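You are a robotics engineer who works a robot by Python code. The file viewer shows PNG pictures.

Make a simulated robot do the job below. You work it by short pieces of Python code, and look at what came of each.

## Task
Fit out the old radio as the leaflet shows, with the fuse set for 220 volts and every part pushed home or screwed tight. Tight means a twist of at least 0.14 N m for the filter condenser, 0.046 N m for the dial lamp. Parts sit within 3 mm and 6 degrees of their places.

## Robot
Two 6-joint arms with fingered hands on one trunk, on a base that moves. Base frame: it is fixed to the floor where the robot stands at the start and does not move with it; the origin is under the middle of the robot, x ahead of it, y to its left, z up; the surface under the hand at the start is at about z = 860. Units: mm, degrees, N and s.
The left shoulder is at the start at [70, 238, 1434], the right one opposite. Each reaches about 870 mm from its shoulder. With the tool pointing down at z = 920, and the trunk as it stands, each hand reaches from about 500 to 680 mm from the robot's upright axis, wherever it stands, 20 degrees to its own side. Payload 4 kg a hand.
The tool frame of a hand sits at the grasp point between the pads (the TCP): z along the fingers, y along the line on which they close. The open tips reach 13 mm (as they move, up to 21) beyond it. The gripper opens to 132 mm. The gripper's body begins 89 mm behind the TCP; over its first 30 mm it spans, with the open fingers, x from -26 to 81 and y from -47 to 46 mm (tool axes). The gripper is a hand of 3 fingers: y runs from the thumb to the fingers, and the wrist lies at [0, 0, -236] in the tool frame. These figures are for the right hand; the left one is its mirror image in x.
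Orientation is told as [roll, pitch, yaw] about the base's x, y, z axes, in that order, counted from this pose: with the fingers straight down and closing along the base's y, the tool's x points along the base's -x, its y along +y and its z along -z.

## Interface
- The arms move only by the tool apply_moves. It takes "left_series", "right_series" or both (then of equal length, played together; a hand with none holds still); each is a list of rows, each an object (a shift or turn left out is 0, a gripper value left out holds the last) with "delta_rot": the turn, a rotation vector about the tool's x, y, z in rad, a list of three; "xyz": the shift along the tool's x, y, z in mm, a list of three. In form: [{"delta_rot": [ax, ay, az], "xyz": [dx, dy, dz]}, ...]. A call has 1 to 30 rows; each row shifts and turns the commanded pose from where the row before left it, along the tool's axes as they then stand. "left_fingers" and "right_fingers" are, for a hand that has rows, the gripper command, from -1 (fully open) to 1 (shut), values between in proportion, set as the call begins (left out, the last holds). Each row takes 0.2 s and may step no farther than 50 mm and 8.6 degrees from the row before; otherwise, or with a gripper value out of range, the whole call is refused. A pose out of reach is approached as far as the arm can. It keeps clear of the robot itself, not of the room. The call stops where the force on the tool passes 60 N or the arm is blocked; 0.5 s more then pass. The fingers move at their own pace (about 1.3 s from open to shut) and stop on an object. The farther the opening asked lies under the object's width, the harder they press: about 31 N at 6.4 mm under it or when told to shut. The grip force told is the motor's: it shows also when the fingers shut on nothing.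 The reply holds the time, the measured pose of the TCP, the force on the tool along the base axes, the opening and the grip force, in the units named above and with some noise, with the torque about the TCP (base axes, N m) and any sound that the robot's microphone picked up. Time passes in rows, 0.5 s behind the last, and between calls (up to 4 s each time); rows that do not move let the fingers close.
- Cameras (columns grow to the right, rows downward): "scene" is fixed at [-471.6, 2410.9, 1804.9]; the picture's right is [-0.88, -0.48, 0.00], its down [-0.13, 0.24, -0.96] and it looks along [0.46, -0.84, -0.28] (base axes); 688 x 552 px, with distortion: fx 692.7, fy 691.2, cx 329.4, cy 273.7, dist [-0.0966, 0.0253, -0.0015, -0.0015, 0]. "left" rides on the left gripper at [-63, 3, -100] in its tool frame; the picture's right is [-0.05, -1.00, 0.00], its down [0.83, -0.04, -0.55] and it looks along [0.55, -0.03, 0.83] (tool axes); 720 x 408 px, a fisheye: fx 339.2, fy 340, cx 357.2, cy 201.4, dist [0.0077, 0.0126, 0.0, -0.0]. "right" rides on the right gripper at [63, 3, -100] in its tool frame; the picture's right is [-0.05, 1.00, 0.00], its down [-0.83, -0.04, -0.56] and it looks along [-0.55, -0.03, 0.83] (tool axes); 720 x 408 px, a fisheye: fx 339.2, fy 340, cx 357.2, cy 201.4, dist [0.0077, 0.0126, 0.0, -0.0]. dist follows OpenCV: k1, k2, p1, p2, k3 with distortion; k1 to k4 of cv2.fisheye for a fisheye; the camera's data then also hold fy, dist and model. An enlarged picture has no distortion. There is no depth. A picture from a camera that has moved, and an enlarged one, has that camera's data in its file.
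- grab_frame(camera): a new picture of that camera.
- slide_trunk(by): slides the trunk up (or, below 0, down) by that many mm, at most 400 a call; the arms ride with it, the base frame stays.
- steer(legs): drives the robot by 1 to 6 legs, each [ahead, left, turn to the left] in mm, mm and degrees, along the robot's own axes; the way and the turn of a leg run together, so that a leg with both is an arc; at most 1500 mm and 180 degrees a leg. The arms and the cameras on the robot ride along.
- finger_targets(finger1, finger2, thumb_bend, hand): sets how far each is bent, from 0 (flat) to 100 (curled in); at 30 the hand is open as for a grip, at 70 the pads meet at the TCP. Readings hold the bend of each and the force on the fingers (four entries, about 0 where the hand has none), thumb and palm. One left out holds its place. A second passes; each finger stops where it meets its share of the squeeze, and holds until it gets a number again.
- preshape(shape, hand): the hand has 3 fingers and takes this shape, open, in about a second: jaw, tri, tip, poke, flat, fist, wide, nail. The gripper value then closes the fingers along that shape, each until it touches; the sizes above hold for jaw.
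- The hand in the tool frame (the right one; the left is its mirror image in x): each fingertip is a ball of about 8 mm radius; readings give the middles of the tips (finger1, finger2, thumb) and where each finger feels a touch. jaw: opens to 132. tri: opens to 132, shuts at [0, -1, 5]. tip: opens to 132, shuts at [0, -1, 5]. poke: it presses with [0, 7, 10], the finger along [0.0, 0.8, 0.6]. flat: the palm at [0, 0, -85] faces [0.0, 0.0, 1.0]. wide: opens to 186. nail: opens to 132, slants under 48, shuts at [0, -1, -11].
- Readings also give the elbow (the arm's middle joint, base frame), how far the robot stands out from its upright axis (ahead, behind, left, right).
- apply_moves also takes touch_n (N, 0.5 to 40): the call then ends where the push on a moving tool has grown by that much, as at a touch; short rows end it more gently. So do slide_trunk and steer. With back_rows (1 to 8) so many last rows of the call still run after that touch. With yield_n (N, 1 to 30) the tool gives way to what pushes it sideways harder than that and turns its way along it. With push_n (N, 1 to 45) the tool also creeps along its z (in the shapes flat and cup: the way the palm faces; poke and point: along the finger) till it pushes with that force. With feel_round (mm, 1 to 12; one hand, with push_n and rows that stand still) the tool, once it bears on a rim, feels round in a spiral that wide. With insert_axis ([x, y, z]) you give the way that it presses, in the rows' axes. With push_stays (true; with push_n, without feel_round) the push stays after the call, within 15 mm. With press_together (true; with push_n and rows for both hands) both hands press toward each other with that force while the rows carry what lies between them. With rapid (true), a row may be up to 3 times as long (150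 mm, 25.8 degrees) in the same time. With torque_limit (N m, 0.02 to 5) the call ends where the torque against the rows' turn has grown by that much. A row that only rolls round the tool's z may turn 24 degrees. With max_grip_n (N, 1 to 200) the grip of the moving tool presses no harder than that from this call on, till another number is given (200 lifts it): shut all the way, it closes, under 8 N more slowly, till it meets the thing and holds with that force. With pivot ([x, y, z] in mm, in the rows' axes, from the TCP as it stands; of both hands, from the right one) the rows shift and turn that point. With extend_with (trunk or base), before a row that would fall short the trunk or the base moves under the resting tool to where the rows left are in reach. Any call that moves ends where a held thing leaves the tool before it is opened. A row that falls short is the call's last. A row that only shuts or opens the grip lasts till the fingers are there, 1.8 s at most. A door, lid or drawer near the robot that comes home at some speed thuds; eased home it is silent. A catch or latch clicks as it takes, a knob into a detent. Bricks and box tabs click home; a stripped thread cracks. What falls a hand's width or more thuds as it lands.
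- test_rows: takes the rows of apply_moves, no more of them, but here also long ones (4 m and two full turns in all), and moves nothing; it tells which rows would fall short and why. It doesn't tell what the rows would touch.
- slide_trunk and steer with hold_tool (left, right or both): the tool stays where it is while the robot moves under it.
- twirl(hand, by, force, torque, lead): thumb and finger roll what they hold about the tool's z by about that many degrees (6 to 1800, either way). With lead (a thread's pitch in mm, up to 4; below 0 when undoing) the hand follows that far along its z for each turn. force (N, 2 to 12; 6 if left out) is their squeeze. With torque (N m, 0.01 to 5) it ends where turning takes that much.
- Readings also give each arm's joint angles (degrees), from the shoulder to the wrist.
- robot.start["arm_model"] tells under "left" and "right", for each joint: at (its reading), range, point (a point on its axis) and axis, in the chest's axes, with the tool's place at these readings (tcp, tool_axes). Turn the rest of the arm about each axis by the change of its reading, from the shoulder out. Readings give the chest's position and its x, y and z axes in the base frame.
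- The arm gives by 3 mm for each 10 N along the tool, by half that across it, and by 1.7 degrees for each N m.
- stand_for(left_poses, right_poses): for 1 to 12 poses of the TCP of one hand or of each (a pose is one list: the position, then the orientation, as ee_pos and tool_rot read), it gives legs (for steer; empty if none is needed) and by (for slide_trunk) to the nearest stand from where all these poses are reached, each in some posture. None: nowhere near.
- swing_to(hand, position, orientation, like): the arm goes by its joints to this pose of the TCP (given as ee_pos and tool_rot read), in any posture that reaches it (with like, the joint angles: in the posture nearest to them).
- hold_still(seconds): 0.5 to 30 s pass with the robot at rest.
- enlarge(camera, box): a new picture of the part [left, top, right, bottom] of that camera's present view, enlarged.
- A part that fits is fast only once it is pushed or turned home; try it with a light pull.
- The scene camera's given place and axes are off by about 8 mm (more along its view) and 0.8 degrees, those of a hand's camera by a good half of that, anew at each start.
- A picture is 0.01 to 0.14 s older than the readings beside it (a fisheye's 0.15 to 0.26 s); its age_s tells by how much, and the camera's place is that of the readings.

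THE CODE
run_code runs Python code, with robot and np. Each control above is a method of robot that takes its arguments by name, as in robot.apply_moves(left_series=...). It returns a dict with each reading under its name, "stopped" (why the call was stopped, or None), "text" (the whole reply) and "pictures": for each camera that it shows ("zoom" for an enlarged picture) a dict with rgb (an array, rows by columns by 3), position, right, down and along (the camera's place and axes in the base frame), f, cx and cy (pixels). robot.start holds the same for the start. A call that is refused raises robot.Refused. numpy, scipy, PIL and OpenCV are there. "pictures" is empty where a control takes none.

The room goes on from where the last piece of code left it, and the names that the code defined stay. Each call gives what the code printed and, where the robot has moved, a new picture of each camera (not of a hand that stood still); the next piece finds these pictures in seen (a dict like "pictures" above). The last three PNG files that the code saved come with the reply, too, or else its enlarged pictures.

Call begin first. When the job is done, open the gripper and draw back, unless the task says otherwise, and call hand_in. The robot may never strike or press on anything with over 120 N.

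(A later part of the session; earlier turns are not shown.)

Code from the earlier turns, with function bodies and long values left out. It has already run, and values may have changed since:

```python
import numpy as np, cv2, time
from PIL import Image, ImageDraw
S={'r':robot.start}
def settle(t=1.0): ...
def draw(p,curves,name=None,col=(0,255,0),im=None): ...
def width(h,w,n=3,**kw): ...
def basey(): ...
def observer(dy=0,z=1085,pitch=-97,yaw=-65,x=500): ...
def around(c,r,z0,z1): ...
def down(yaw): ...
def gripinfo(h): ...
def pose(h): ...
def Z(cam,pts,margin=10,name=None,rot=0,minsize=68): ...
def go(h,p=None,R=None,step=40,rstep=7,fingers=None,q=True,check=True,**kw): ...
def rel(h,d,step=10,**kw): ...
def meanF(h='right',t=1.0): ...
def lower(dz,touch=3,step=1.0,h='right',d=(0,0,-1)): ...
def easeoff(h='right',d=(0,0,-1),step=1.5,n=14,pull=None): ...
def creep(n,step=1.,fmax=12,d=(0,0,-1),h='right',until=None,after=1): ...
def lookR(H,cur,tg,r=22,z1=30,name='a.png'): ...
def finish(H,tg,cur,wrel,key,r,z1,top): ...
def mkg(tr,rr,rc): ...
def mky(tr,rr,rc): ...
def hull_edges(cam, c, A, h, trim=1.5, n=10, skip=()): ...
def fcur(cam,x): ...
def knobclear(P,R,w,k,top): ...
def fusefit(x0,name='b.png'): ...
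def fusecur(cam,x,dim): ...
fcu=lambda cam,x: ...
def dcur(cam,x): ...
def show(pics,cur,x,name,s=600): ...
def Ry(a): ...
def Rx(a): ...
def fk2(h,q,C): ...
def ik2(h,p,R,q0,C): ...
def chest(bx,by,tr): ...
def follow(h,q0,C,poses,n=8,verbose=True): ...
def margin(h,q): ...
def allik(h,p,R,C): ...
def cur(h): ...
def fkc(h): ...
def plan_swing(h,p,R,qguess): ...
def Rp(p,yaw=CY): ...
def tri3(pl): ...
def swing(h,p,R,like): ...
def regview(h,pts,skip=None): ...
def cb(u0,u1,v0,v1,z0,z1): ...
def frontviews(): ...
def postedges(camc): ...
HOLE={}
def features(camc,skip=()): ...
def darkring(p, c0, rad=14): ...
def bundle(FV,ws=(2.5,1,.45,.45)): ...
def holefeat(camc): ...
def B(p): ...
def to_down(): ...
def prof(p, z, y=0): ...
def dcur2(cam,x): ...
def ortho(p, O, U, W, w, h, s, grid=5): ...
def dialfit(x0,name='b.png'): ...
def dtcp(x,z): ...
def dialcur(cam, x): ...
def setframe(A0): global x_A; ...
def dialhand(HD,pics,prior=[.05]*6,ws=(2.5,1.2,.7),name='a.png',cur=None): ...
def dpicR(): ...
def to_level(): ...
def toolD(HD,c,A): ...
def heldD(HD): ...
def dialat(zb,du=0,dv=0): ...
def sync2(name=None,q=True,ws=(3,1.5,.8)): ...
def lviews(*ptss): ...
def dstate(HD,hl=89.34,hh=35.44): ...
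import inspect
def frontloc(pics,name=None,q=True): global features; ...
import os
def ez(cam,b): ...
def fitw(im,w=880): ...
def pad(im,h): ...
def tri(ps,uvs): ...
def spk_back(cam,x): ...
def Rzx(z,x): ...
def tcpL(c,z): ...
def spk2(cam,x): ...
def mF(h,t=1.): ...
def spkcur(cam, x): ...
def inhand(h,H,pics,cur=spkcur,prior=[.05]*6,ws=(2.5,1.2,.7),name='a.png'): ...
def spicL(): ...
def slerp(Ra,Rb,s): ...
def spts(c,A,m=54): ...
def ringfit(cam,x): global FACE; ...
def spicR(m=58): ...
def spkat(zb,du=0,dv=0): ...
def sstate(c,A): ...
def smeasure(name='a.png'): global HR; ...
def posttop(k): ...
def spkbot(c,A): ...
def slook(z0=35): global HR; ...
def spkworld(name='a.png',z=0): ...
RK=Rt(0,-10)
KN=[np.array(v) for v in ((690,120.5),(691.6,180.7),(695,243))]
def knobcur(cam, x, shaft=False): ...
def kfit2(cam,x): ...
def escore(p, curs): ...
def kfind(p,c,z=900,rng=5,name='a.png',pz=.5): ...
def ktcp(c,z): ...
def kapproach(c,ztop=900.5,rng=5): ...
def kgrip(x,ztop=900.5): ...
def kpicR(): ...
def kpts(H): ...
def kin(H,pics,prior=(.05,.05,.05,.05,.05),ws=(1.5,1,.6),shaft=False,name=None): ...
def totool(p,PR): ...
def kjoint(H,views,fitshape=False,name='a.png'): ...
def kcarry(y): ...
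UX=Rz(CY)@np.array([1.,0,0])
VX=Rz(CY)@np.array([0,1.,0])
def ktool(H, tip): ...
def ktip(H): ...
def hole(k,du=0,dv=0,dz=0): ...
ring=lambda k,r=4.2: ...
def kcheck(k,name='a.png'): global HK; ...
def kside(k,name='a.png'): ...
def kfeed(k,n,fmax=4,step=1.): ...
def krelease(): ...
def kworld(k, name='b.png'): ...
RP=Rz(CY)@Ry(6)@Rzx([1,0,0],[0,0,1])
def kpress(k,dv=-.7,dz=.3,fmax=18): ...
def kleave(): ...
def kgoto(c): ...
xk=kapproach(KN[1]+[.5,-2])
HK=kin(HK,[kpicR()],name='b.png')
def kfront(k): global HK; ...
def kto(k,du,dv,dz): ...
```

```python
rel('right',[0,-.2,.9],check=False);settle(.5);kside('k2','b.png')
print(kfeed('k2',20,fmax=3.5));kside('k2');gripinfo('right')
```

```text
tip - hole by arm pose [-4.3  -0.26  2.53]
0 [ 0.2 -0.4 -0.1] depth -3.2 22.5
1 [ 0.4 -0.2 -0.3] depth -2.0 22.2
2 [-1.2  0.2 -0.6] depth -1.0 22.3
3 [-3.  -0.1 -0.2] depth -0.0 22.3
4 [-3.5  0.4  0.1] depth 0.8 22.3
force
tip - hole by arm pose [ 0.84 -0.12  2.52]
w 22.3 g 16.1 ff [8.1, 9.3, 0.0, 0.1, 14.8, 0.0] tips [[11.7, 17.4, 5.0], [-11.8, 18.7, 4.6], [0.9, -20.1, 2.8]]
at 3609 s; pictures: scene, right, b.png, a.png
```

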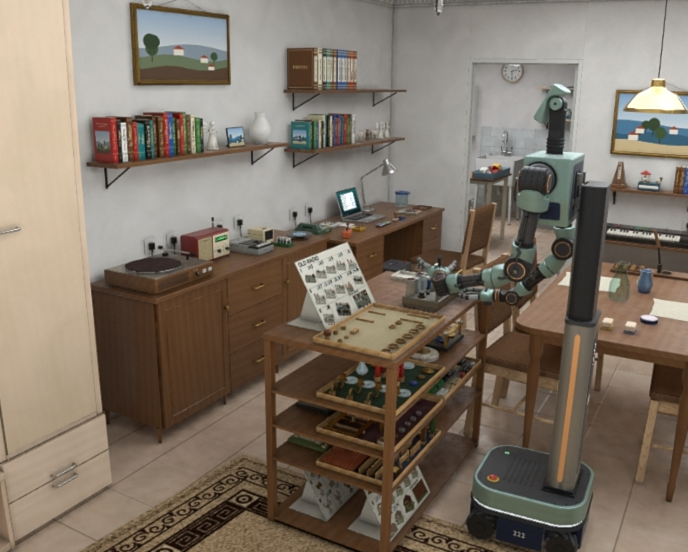

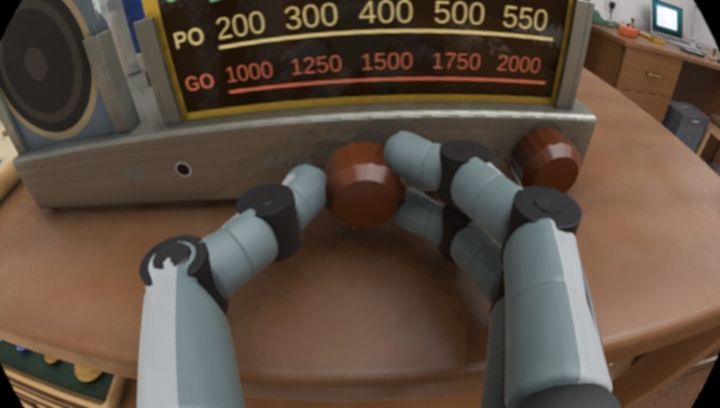

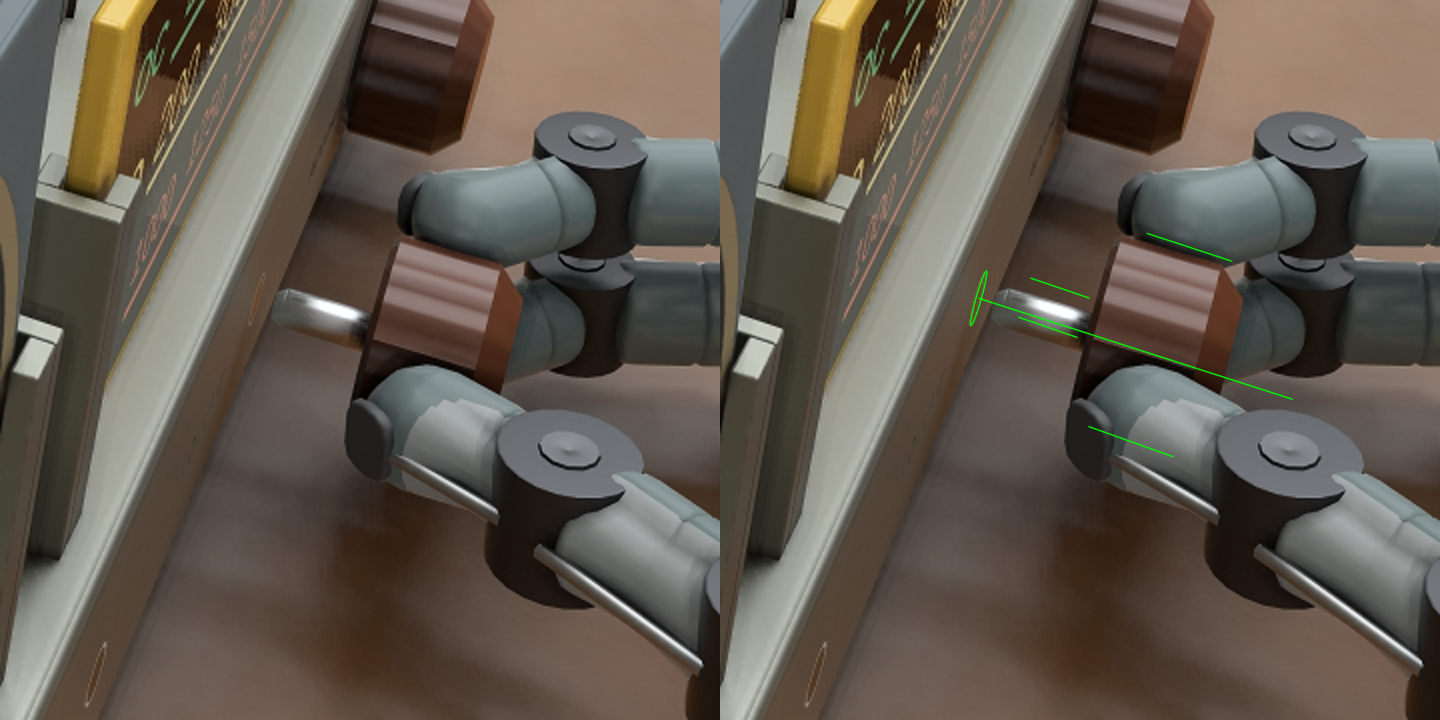

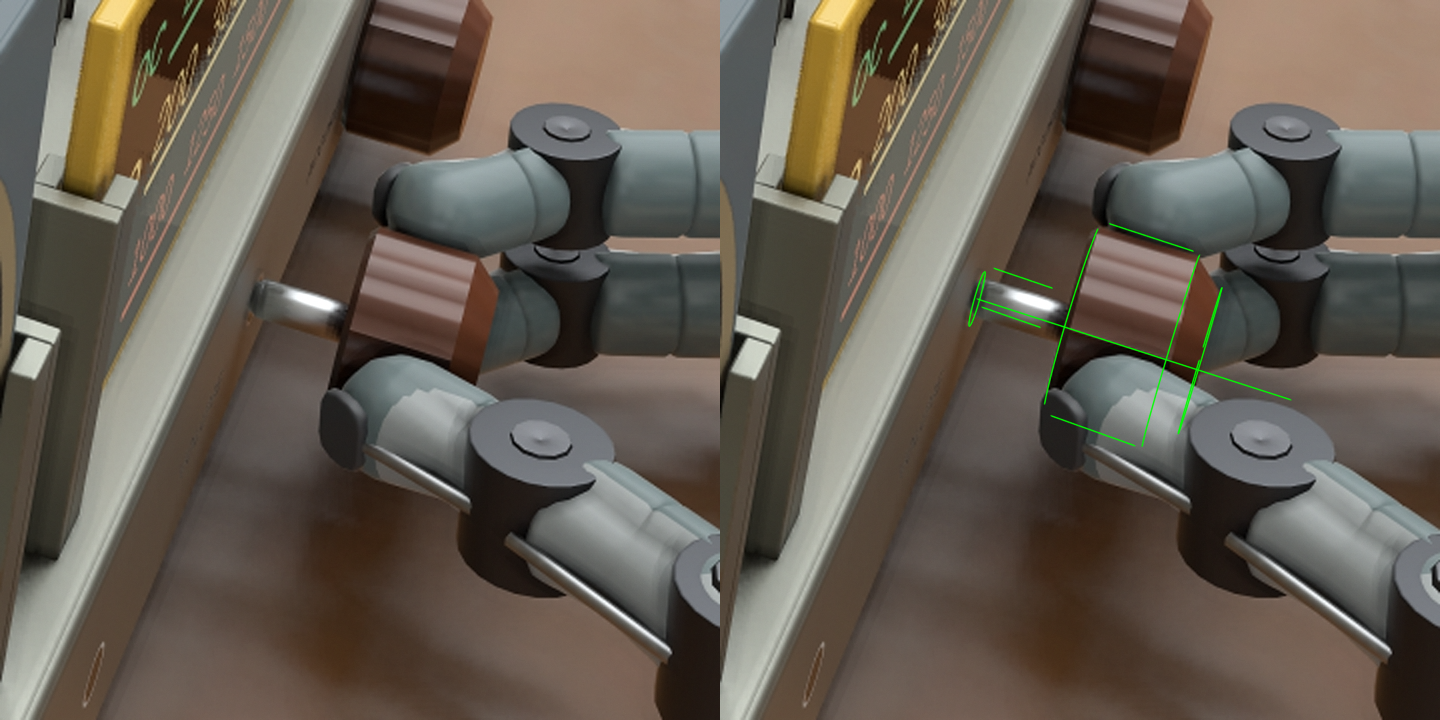

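```python
rel('right',-UX*4,step=2,check=False);settle(.5);print(meanF())
rel('right',-VX*1.1+[0,0,-.6],check=False);settle(.5)
print(kfeed('k2',18,fmax=3));kside('k2');gripinfo('right')
```

```text
[-0.03 -0.08 -0.31]
0 [ 0.1 -0.3 -0.5] depth 1.7 22.1
1 [-0.   0.4 -0.2] depth 2.7 21.6
2 [-0.2  0.1 -0.4] depth 3.4 23.0
3 [ 0.1  0.2 -0.4] depth 1.4 23.0
4 [-0.2 -0.2 -0.3] depth 2.4 23.0
5 [-0.5 -1.  -0.5] depth 3.4 22.9
6 [-0.1  0.1 -0.4] depth 4.6 22.9
7 [-0.7  0.4 -0.6] depth 5.7 22.9
8 [-0.   0.2 -0.2] depth 6.8 22.9
9 [-1. -0. -1.] depth 8.0 22.9
10 [-0.3 -0.  -0.6] depth 9.1 22.9
11 [0.2 0.1 0. ] depth 10.3 22.9
12 [-0.8  1.3 -1.6] depth 11.3 23.0
13 [-0.2 -0.6  0.1] depth 12.4 22.9
14 [-1.  -2.7  0.6] depth 13.4 22.9
15 [-1.5 -1.1  0.2] depth 14.4 22.9
16 [-2.6 -1.   0.5] depth 15.2 23.0
17 [-4.  -1.2 -0.6] depth 16.0 23.0
force
tip - hole by arm pose [16.03 -1.88  2.6 ]
w 23.0 g 15.9 ff [12.3, 9.1, 0.1, 0.0, 13.9, 0.0] tips [[12.4, 17.0, 5.2], [-12.2, 19.5, 3.6], [0.1, -19.8, 4.6]]
at 3636 s; pictures: scene, right, a.png
```

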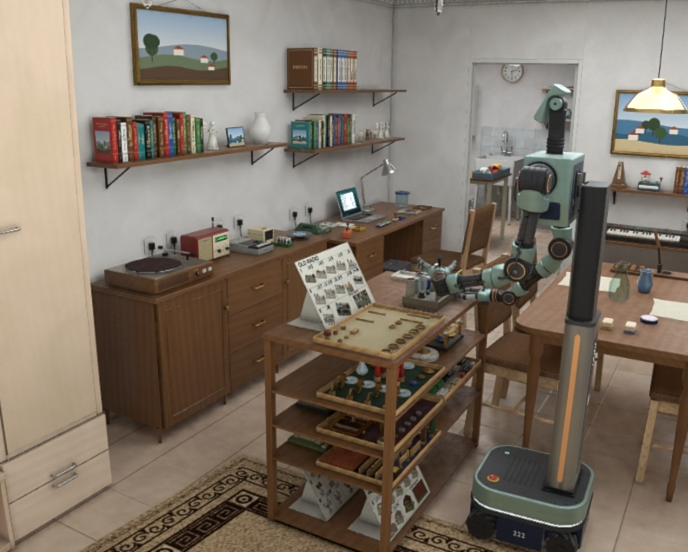

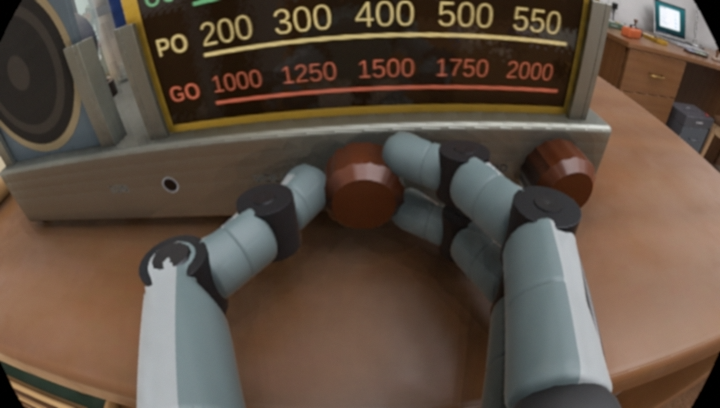

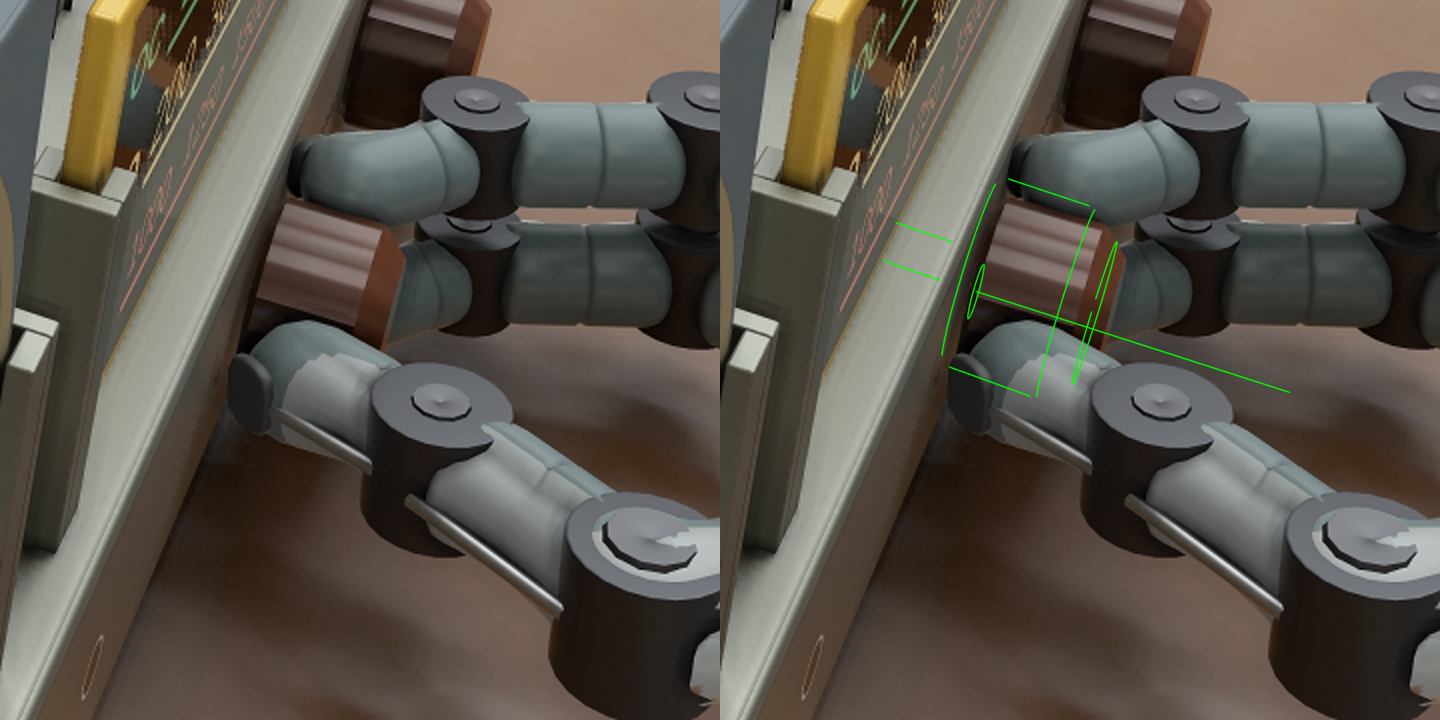

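```python
krelease();res=kworld('k2',name='c.png')
def kpress(k,dv=-.3,dz=.5,fmax=14):
    P,R=pose('right');go('right',P-UX*4,RP,step=3,rstep=1)
    width('right',2,6)
    tp=np.array([0,-11.,13.5])
    go('right',hole(k,-26,dv,dz)-RP@tp,RP,step=3,touch_n=2);settle(.5)
    r=lower(8,touch=1.5,step=.7,d=UX);ok='snap' in r['text']
    if not ok: ok=creep(16,.8,fmax=fmax,d=UX,until='snap',after=0)
    creep(6,.8,fmax=7,d=UX)
    easeoff(d=UX,step=1.2);rel('right',-UX*14,step=3,check=False)
    width('right',40,5);go('right',hole(k,-42,dv,.5),RP,step=3);settle(.7)
    return ok
print(kpress('k2'));res=kworld('k2')
```

```text
eased 4 [ 0.6 -0.6 -0.1]
[ 0.34  0.07 -0.27]
moved [-26.    1.1  -0. ] F [-0.4, 0.3, 0.6] stop 
  top - hole [-20.96  -0.14  -1.65] tilt [-0.9 -3.4]
  top - hole [-19.7    0.31  -1.18] tilt [-0.  -2.4]
   ** t=3658.0 heard: snap
moved [ 7.  -0.5  0.7] F [-1.4, -0.3, -0.8] stop stopped in row 12 (right hand): the force on the tool change
0 [-2.5  0.9  0.7] z -420.3 w 0.0
1 [-4.1  1.4  0.5] z -420.4 w 0.0
2 [-5.3  1.2  0.7] z -420.5 w 0.0
3 [-5.5  1.   0.6] z -420.6 w 0.0
4 [-6.2  0.6 -0.2] z -420.6 w 0.0
5 [-6.7  0.   0.1] z -420.0 w 0.0
eased 4 [-0.9 -0.  -0. ]
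True
  top - hole [-18.79  -0.15   0.19] tilt [ 0.2 -0.2]
  top - hole [-18.7   -0.33  -0.01] tilt [0.1 0.1]
at 3676 s; pictures: scene, right, c.png, b.png
```

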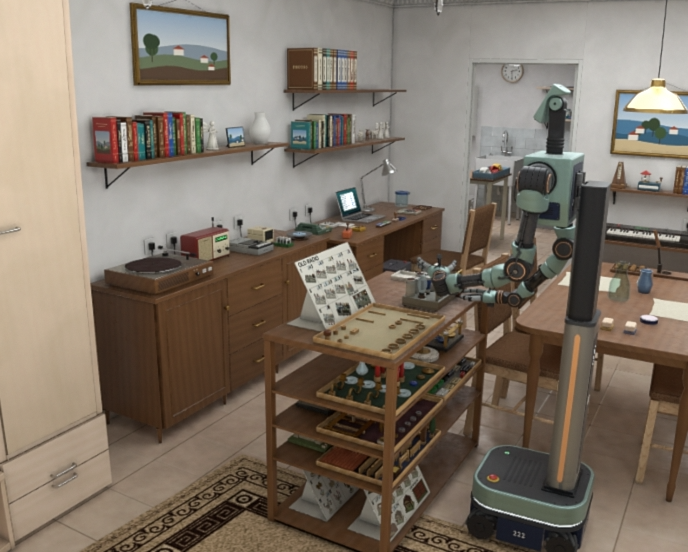

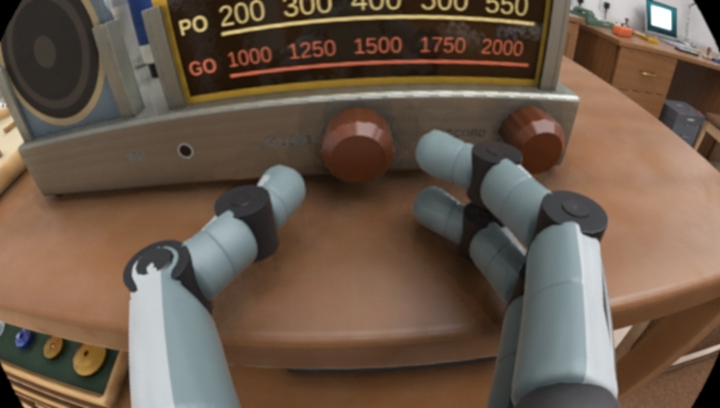

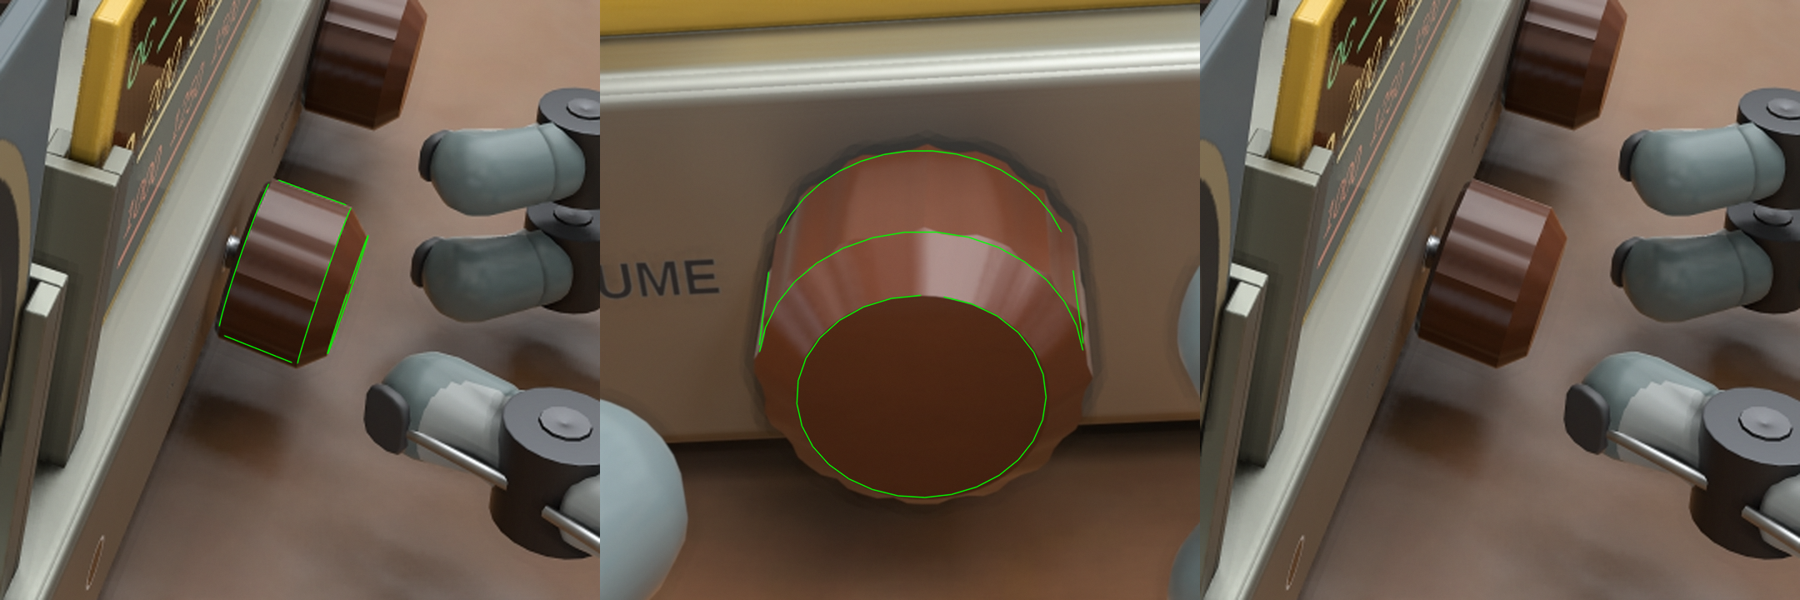

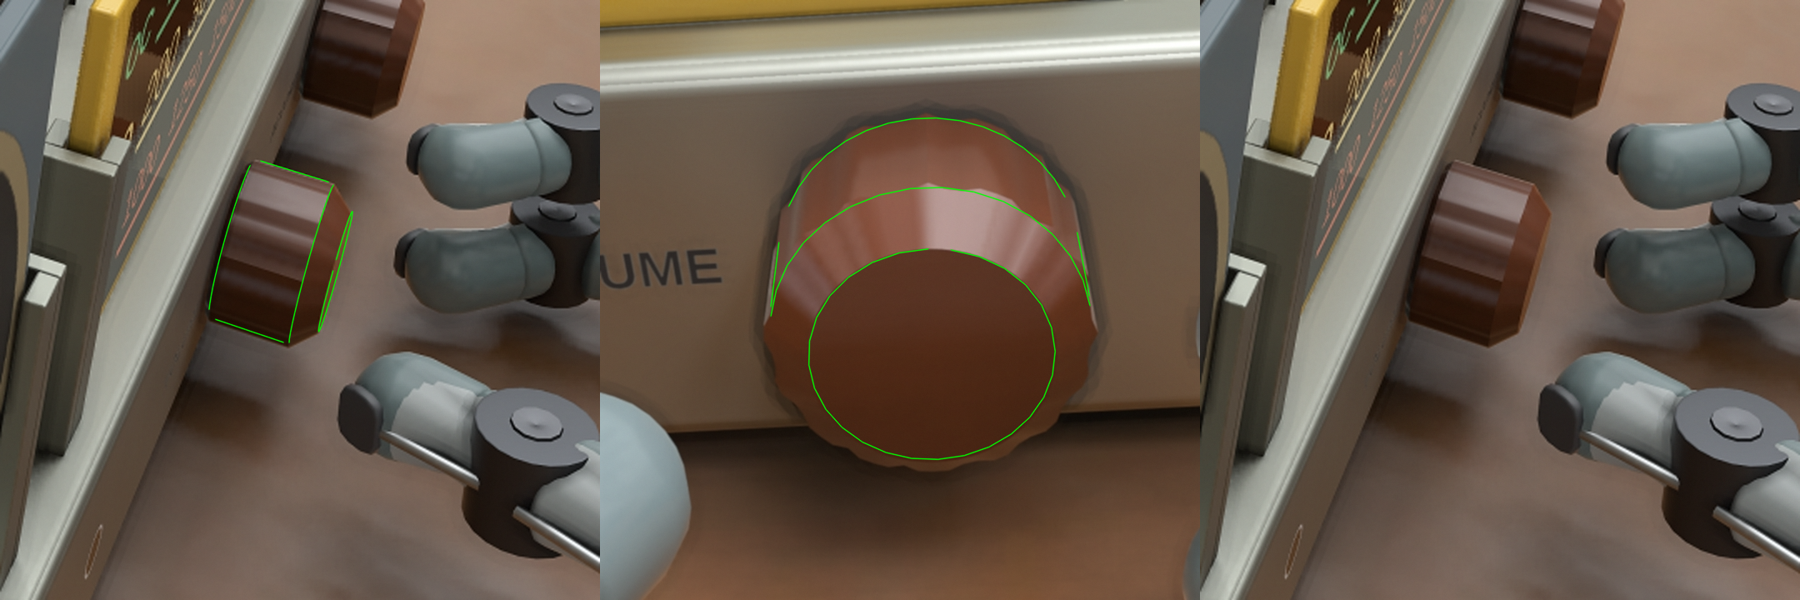

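```python
kleave();kgoto(KN[2]+[0,-2])
go('right',ktcp(KN[2]+[0,-2],935),RK,step=10);settle(.7)
p=Z('right',around(KN[2],50,865,902),3)
g=[np.array([[x_,KN[2][1]-2+dy,881] for x_ in (660,730)]) for dy in (30,40,50)]
Image.fromarray(draw(p,g)).save('a.png')
```

```text
base [-55.5, 332.6, -0.5]
swung [434.3, 35.3, 1049.9] [57.9, 0.0, -89.9] [-23.5, 16.5, 0.0, 116.3, 4.9, -34.4, 12.1]
base [-42.5, 536.9, 0.5]
base [20.1, 539.0, 0.0]
at 3715 s; pictures: scene, right, left, a.png
```

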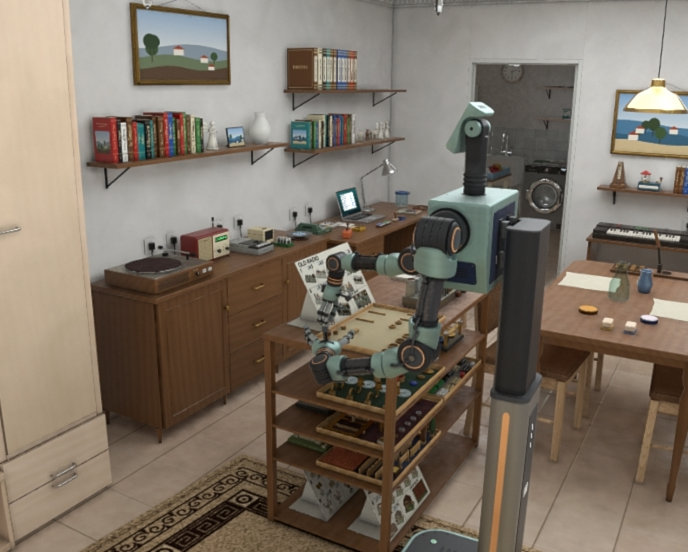

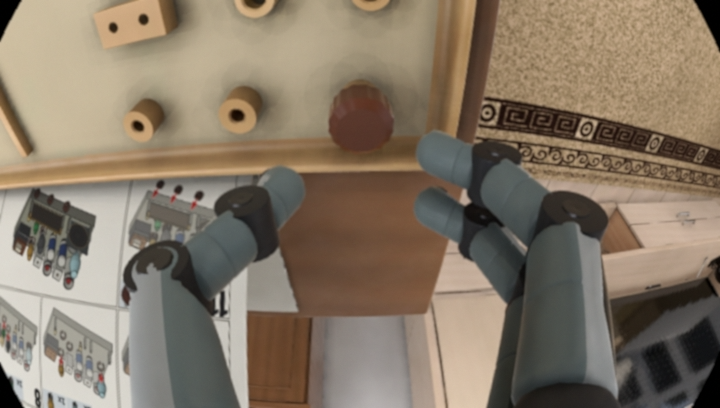

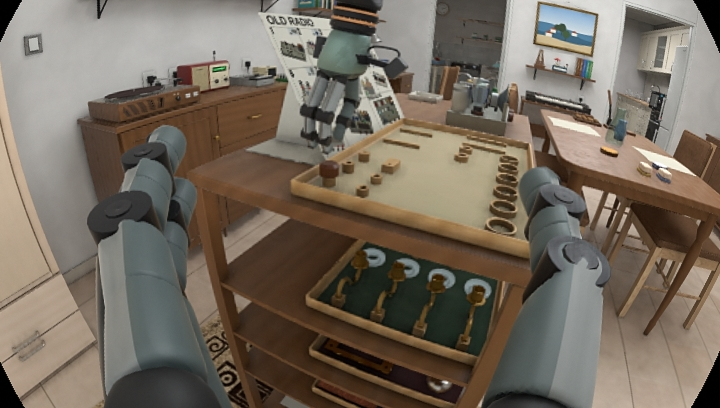

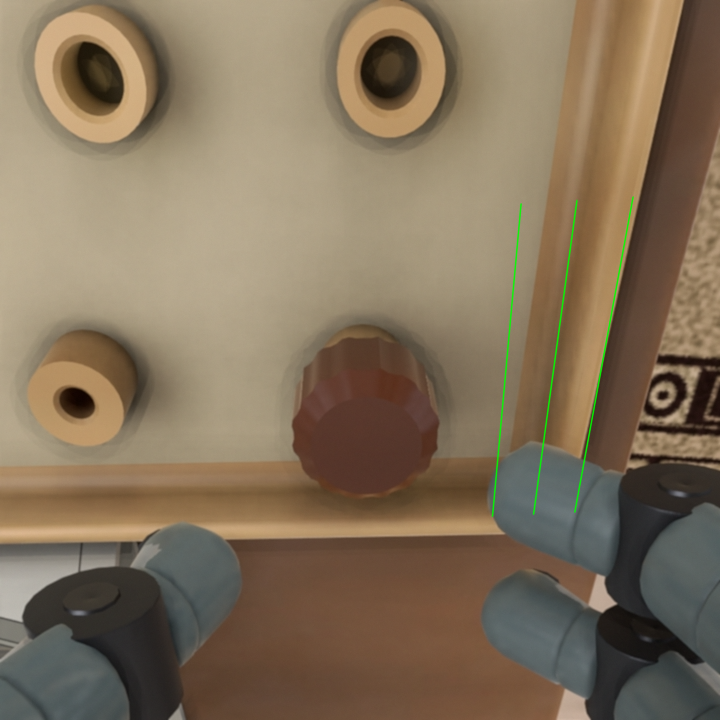

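```python
xk=kapproach(KN[2]+[0,-2])
os.replace('a.png','c.png')
HK=kgrip(xk)
HK=kin(HK,[kpicR()])
go('right',[620,basey()-275,1000],RK)
KV=[]
for yaw in (-90,-180):
    go('right',[600,basey()-225,1010],down(yaw),rstep=8);settle(.8)
    KV.append((Z('left',kpts(HK),2),pose('right')))
HK=kjoint(HK,KV);gripinfo('right')
```

```text
fit [693.609 240.454 900.739  -0.005   0.015] inl 47/64
fit [695.741 240.82  900.139  -0.007   0.007] inl 48/66
top in hand [-1.023  1.815 -4.937]  wanted [-1.476  1.4   -3.771]
w 22.8 g 15.9 ff [6.9, 7.0, 0.1, 0.0, 13.8, 0.0] tips [[12.5, 19.3, 5.1], [-12.4, 18.7, 4.4], [0.5, -19.0, 4.4]]
[0.22 0.23 0.06]
moved [-0.1  0.1 22.2] F [-0.6, -0.9, 0.8] stop 
[-0.19 -0.01 -0.05]
w 23.3 g 16.2 ff [7.6, 7.8, 0.0, 0.0, 14.8, 0.1] tips [[12.5, 19.3, 5.1], [-12.4, 18.7, 4.4], [0.5, -19.0, 4.4]]
fit [695.08  241.499 947.356  -0.946  -1.735] inl 46/58
top in hand [-0.68  2.05 -3.33] shaft dir deg (x,y) [ 8.26 -0.96] tip [ 4.05  1.51 29.22]
fit [-0.524  2.051 -3.625 -0.158  0.371  0.533  0.535  1.378  0.541] inl 156/193
top in hand [-0.52  2.05 -3.63] shaft dir deg (x,y) [ 8.64 -1.12] tip [ 4.42  1.42 28.9 ]
w 23.3 g 15.6 ff [7.7, 8.1, 0.0, 0.0, 14.6, 0.0] tips [[12.5, 19.3, 5.1], [-12.0, 18.1, 4.4], [0.5, -19.0, 4.4]]
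at 3743 s; pictures: scene, right, c.png, a.png
```

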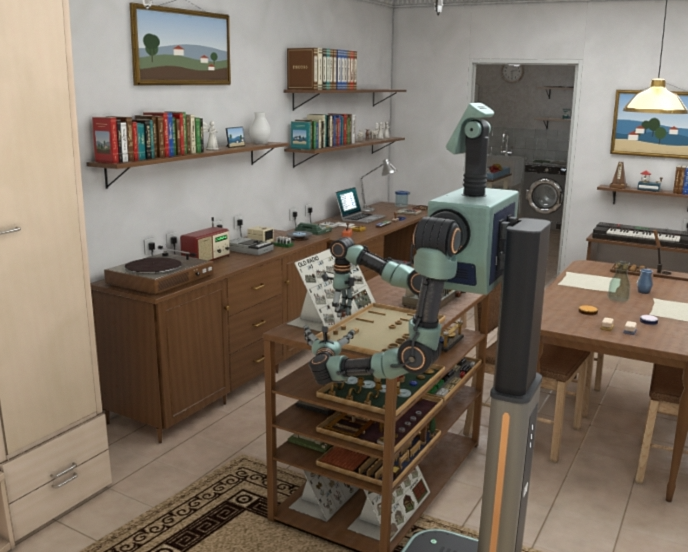

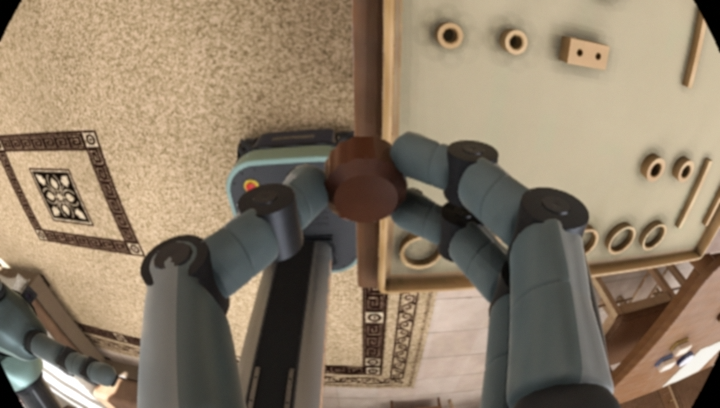

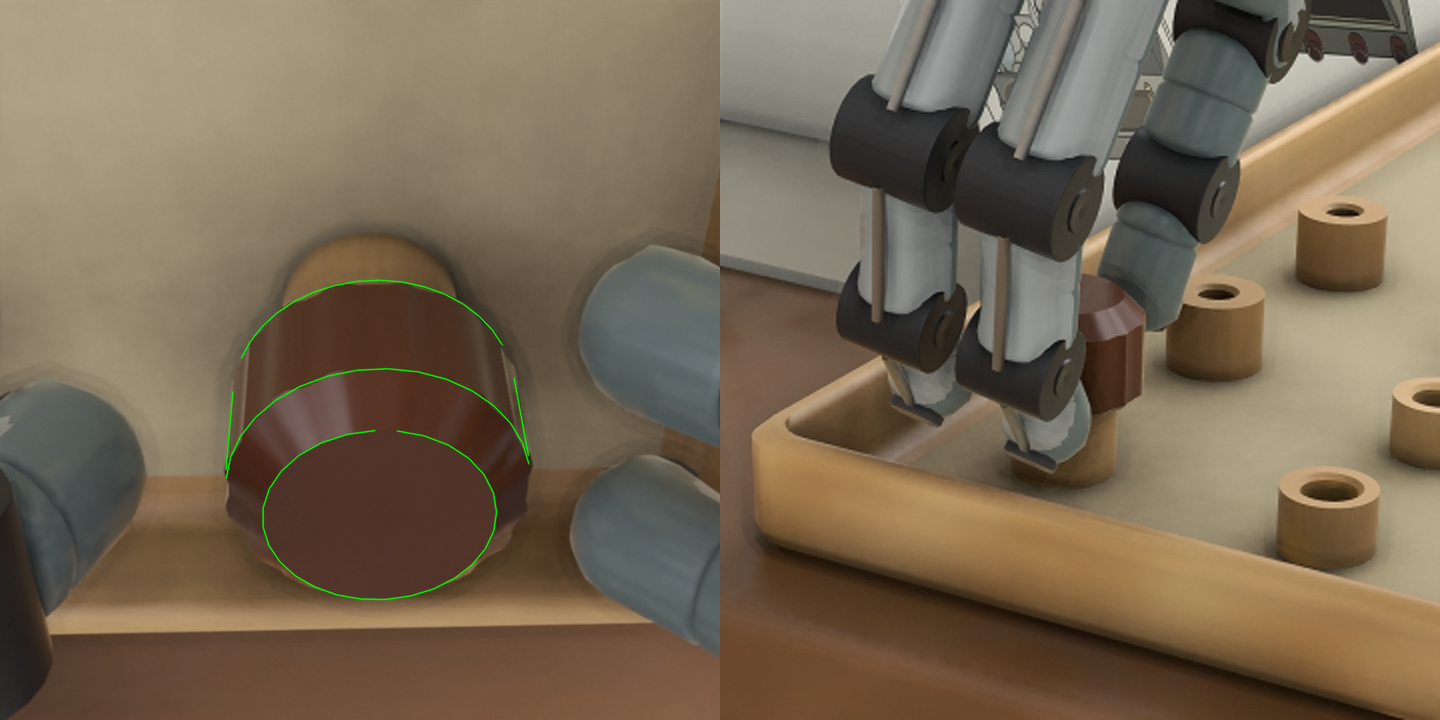

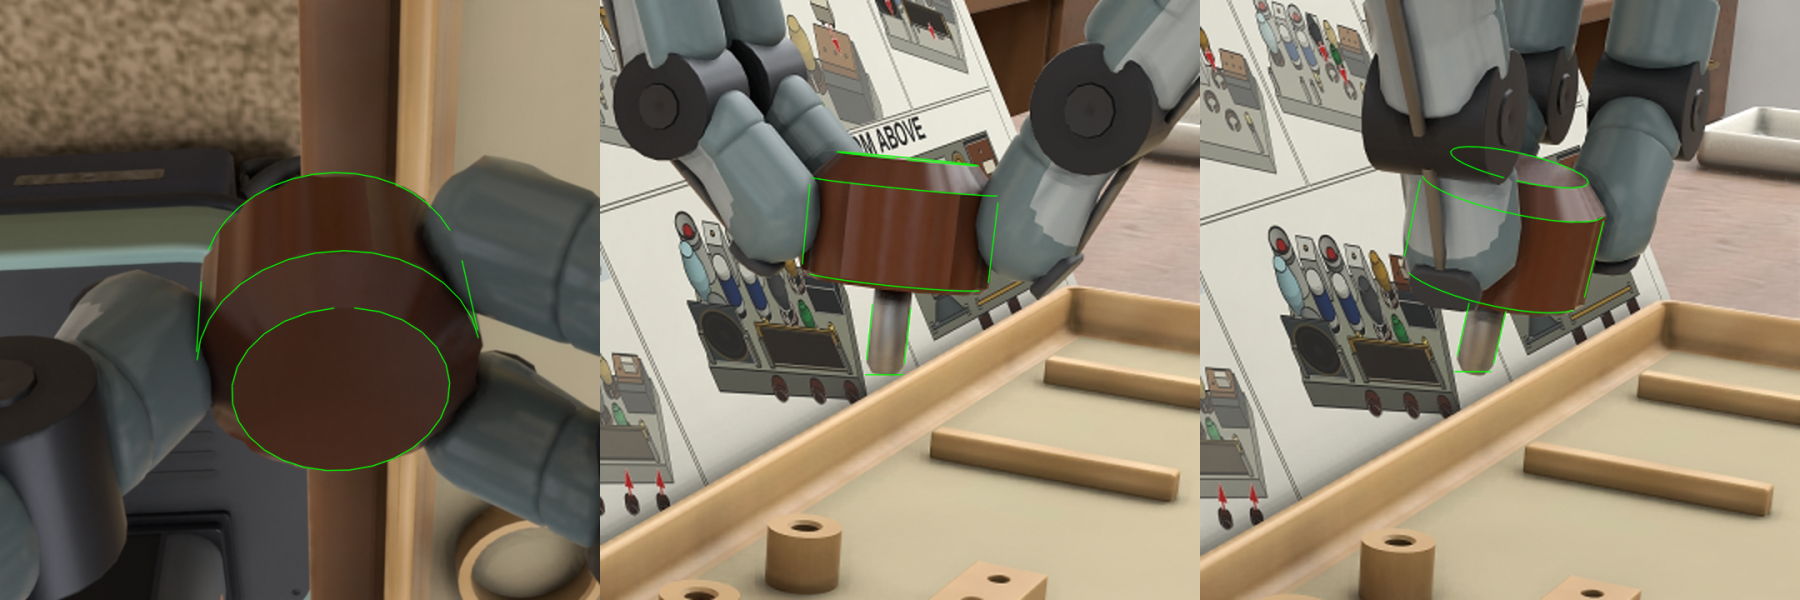

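```python
src=inspect.getsource(kjoint).replace("[.05]*len(x0)","[.05,.05,.05,2.]+[.05]*(len(x0)-4)");exec(src)
kin.__defaults__=((.05,.05,.05,2.,.05),)+kin.__defaults__[1:]
kcarry(-122)
HK=kin(HK,[kpicR()])
kfront('k1')
```

```text
base [-56.2, 535.5, -0.1]
swung [428.7, 236.6, 1054.6] [89.8, -0.1, -89.8] [-25.7, 11.4, 0.0, 95.6, 13.2, 20.0, -2.2]
w 23.3 g 16.4 ff [8.2, 8.7, 0.0, 0.1, 14.3, 0.0] tips [[12.5, 19.3, 5.1], [-12.0, 18.1, 4.4], [0.5, -19.0, 4.4]]
base [-63.6, -122.9, -1.1]
fit [ 365.968 -438.845 1044.646    0.001   -2.251] inl 50/64
top in hand [-0.77  2.   -2.89] shaft dir deg (x,y) [ 6.38 -1.11] tip [ 2.89  1.37 29.8 ]
fit [ 374.212 -415.122  909.938   -0.003    0.184] inl 49/63
top in hand [-0.85  2.03 -2.73] shaft dir deg (x,y) [ 6.57 -1.11] tip [ 2.91  1.4  29.95]
fit [-0.871  2.031 -2.69   0.004  0.059  0.182 -0.05 ] inl 68/92
top in hand [-0.87  2.03 -2.69] shaft dir deg (x,y) [ 6.63 -1.11] tip [ 2.92  1.4  29.98]
[ 0.15  0.13 -0.48]
fit [-0.615  2.04  -3.063  0.001  0.212  0.747  0.644] inl 67/93
top in hand [-0.62  2.04 -3.06] shaft dir deg (x,y) [ 6.84 -1.11] tip [ 3.3   1.41 29.6 ]
tip - hole by arm pose [-21.32  -0.19   1.2 ]
left camera shift (u,v,z) [-1.79 -0.42 -0.77] view dir [ 0.38 -0.81 -0.45]
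   right camera: ring k1 dv,dz [-0.29 -0.66]
   right camera: ring k2 dv,dz [-1.61 -1.12]
at 3784 s; pictures: scene, right, left, b.png, a.png
```

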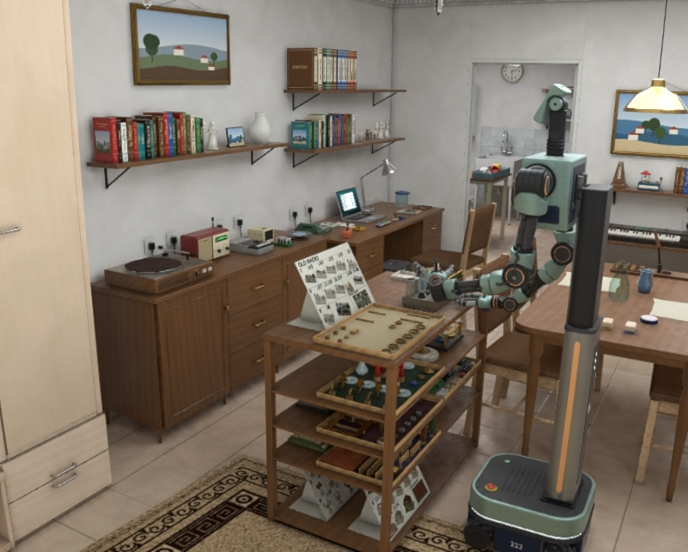

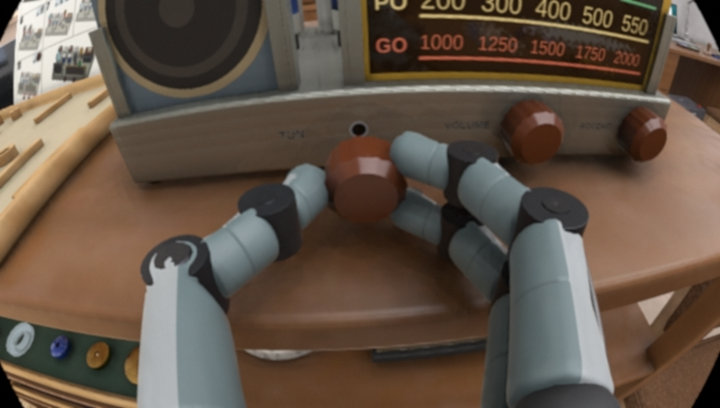

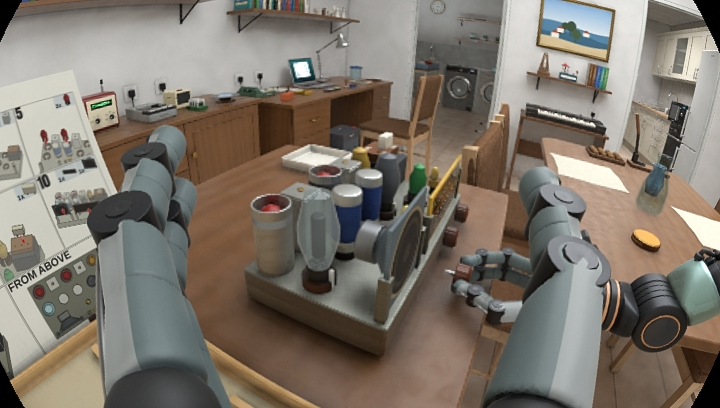

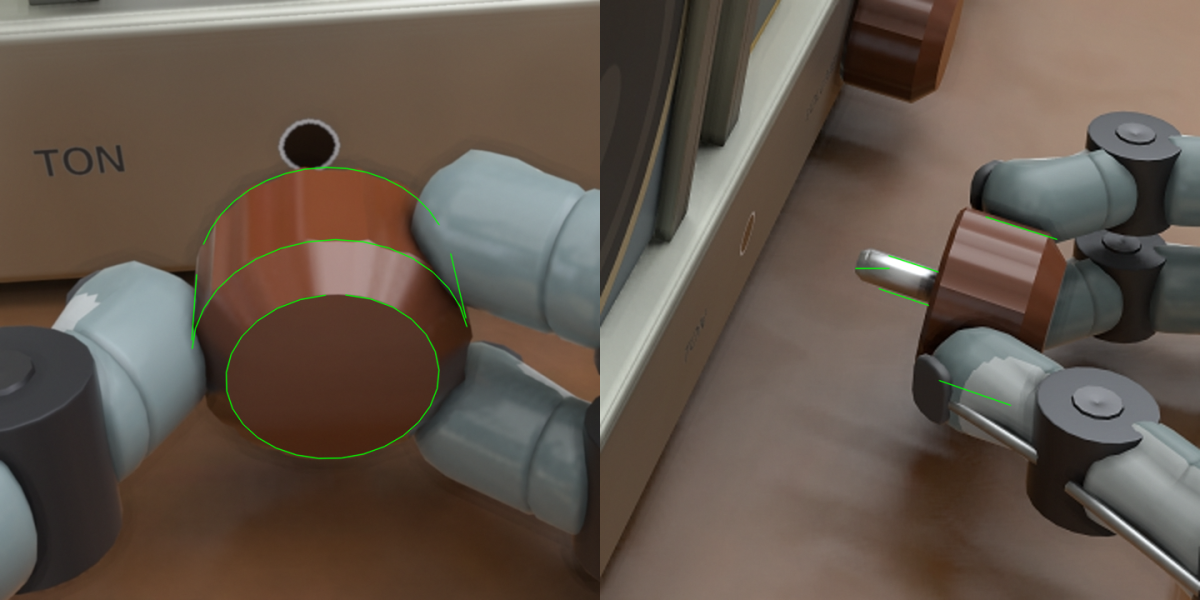

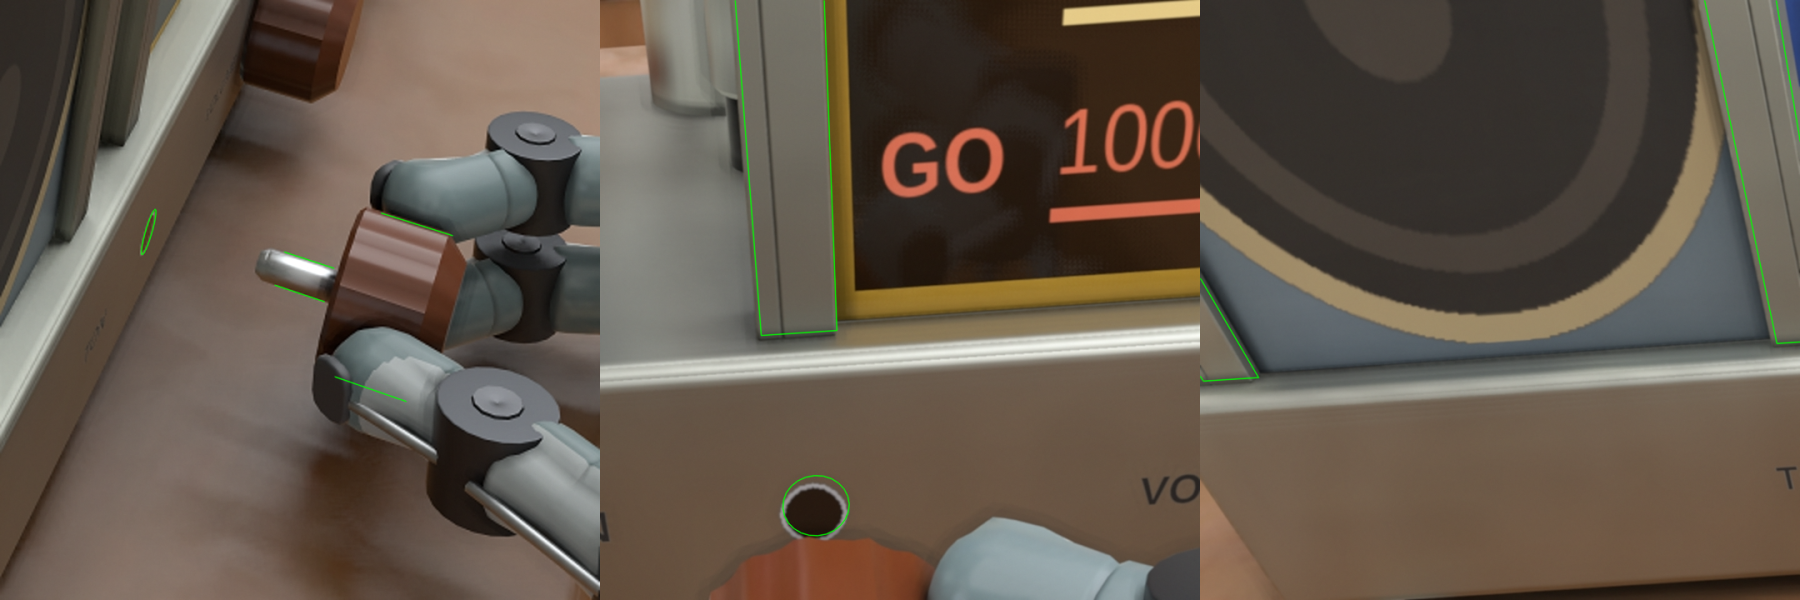

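```python
kto('k1',-4.5,0,0.)
```

```text
[-0.04 -0.03 -0.48]
tip - hole by arm pose [-4.13 -0.23  0.34]
at 3788 s; pictures: scene, right, a.png
```

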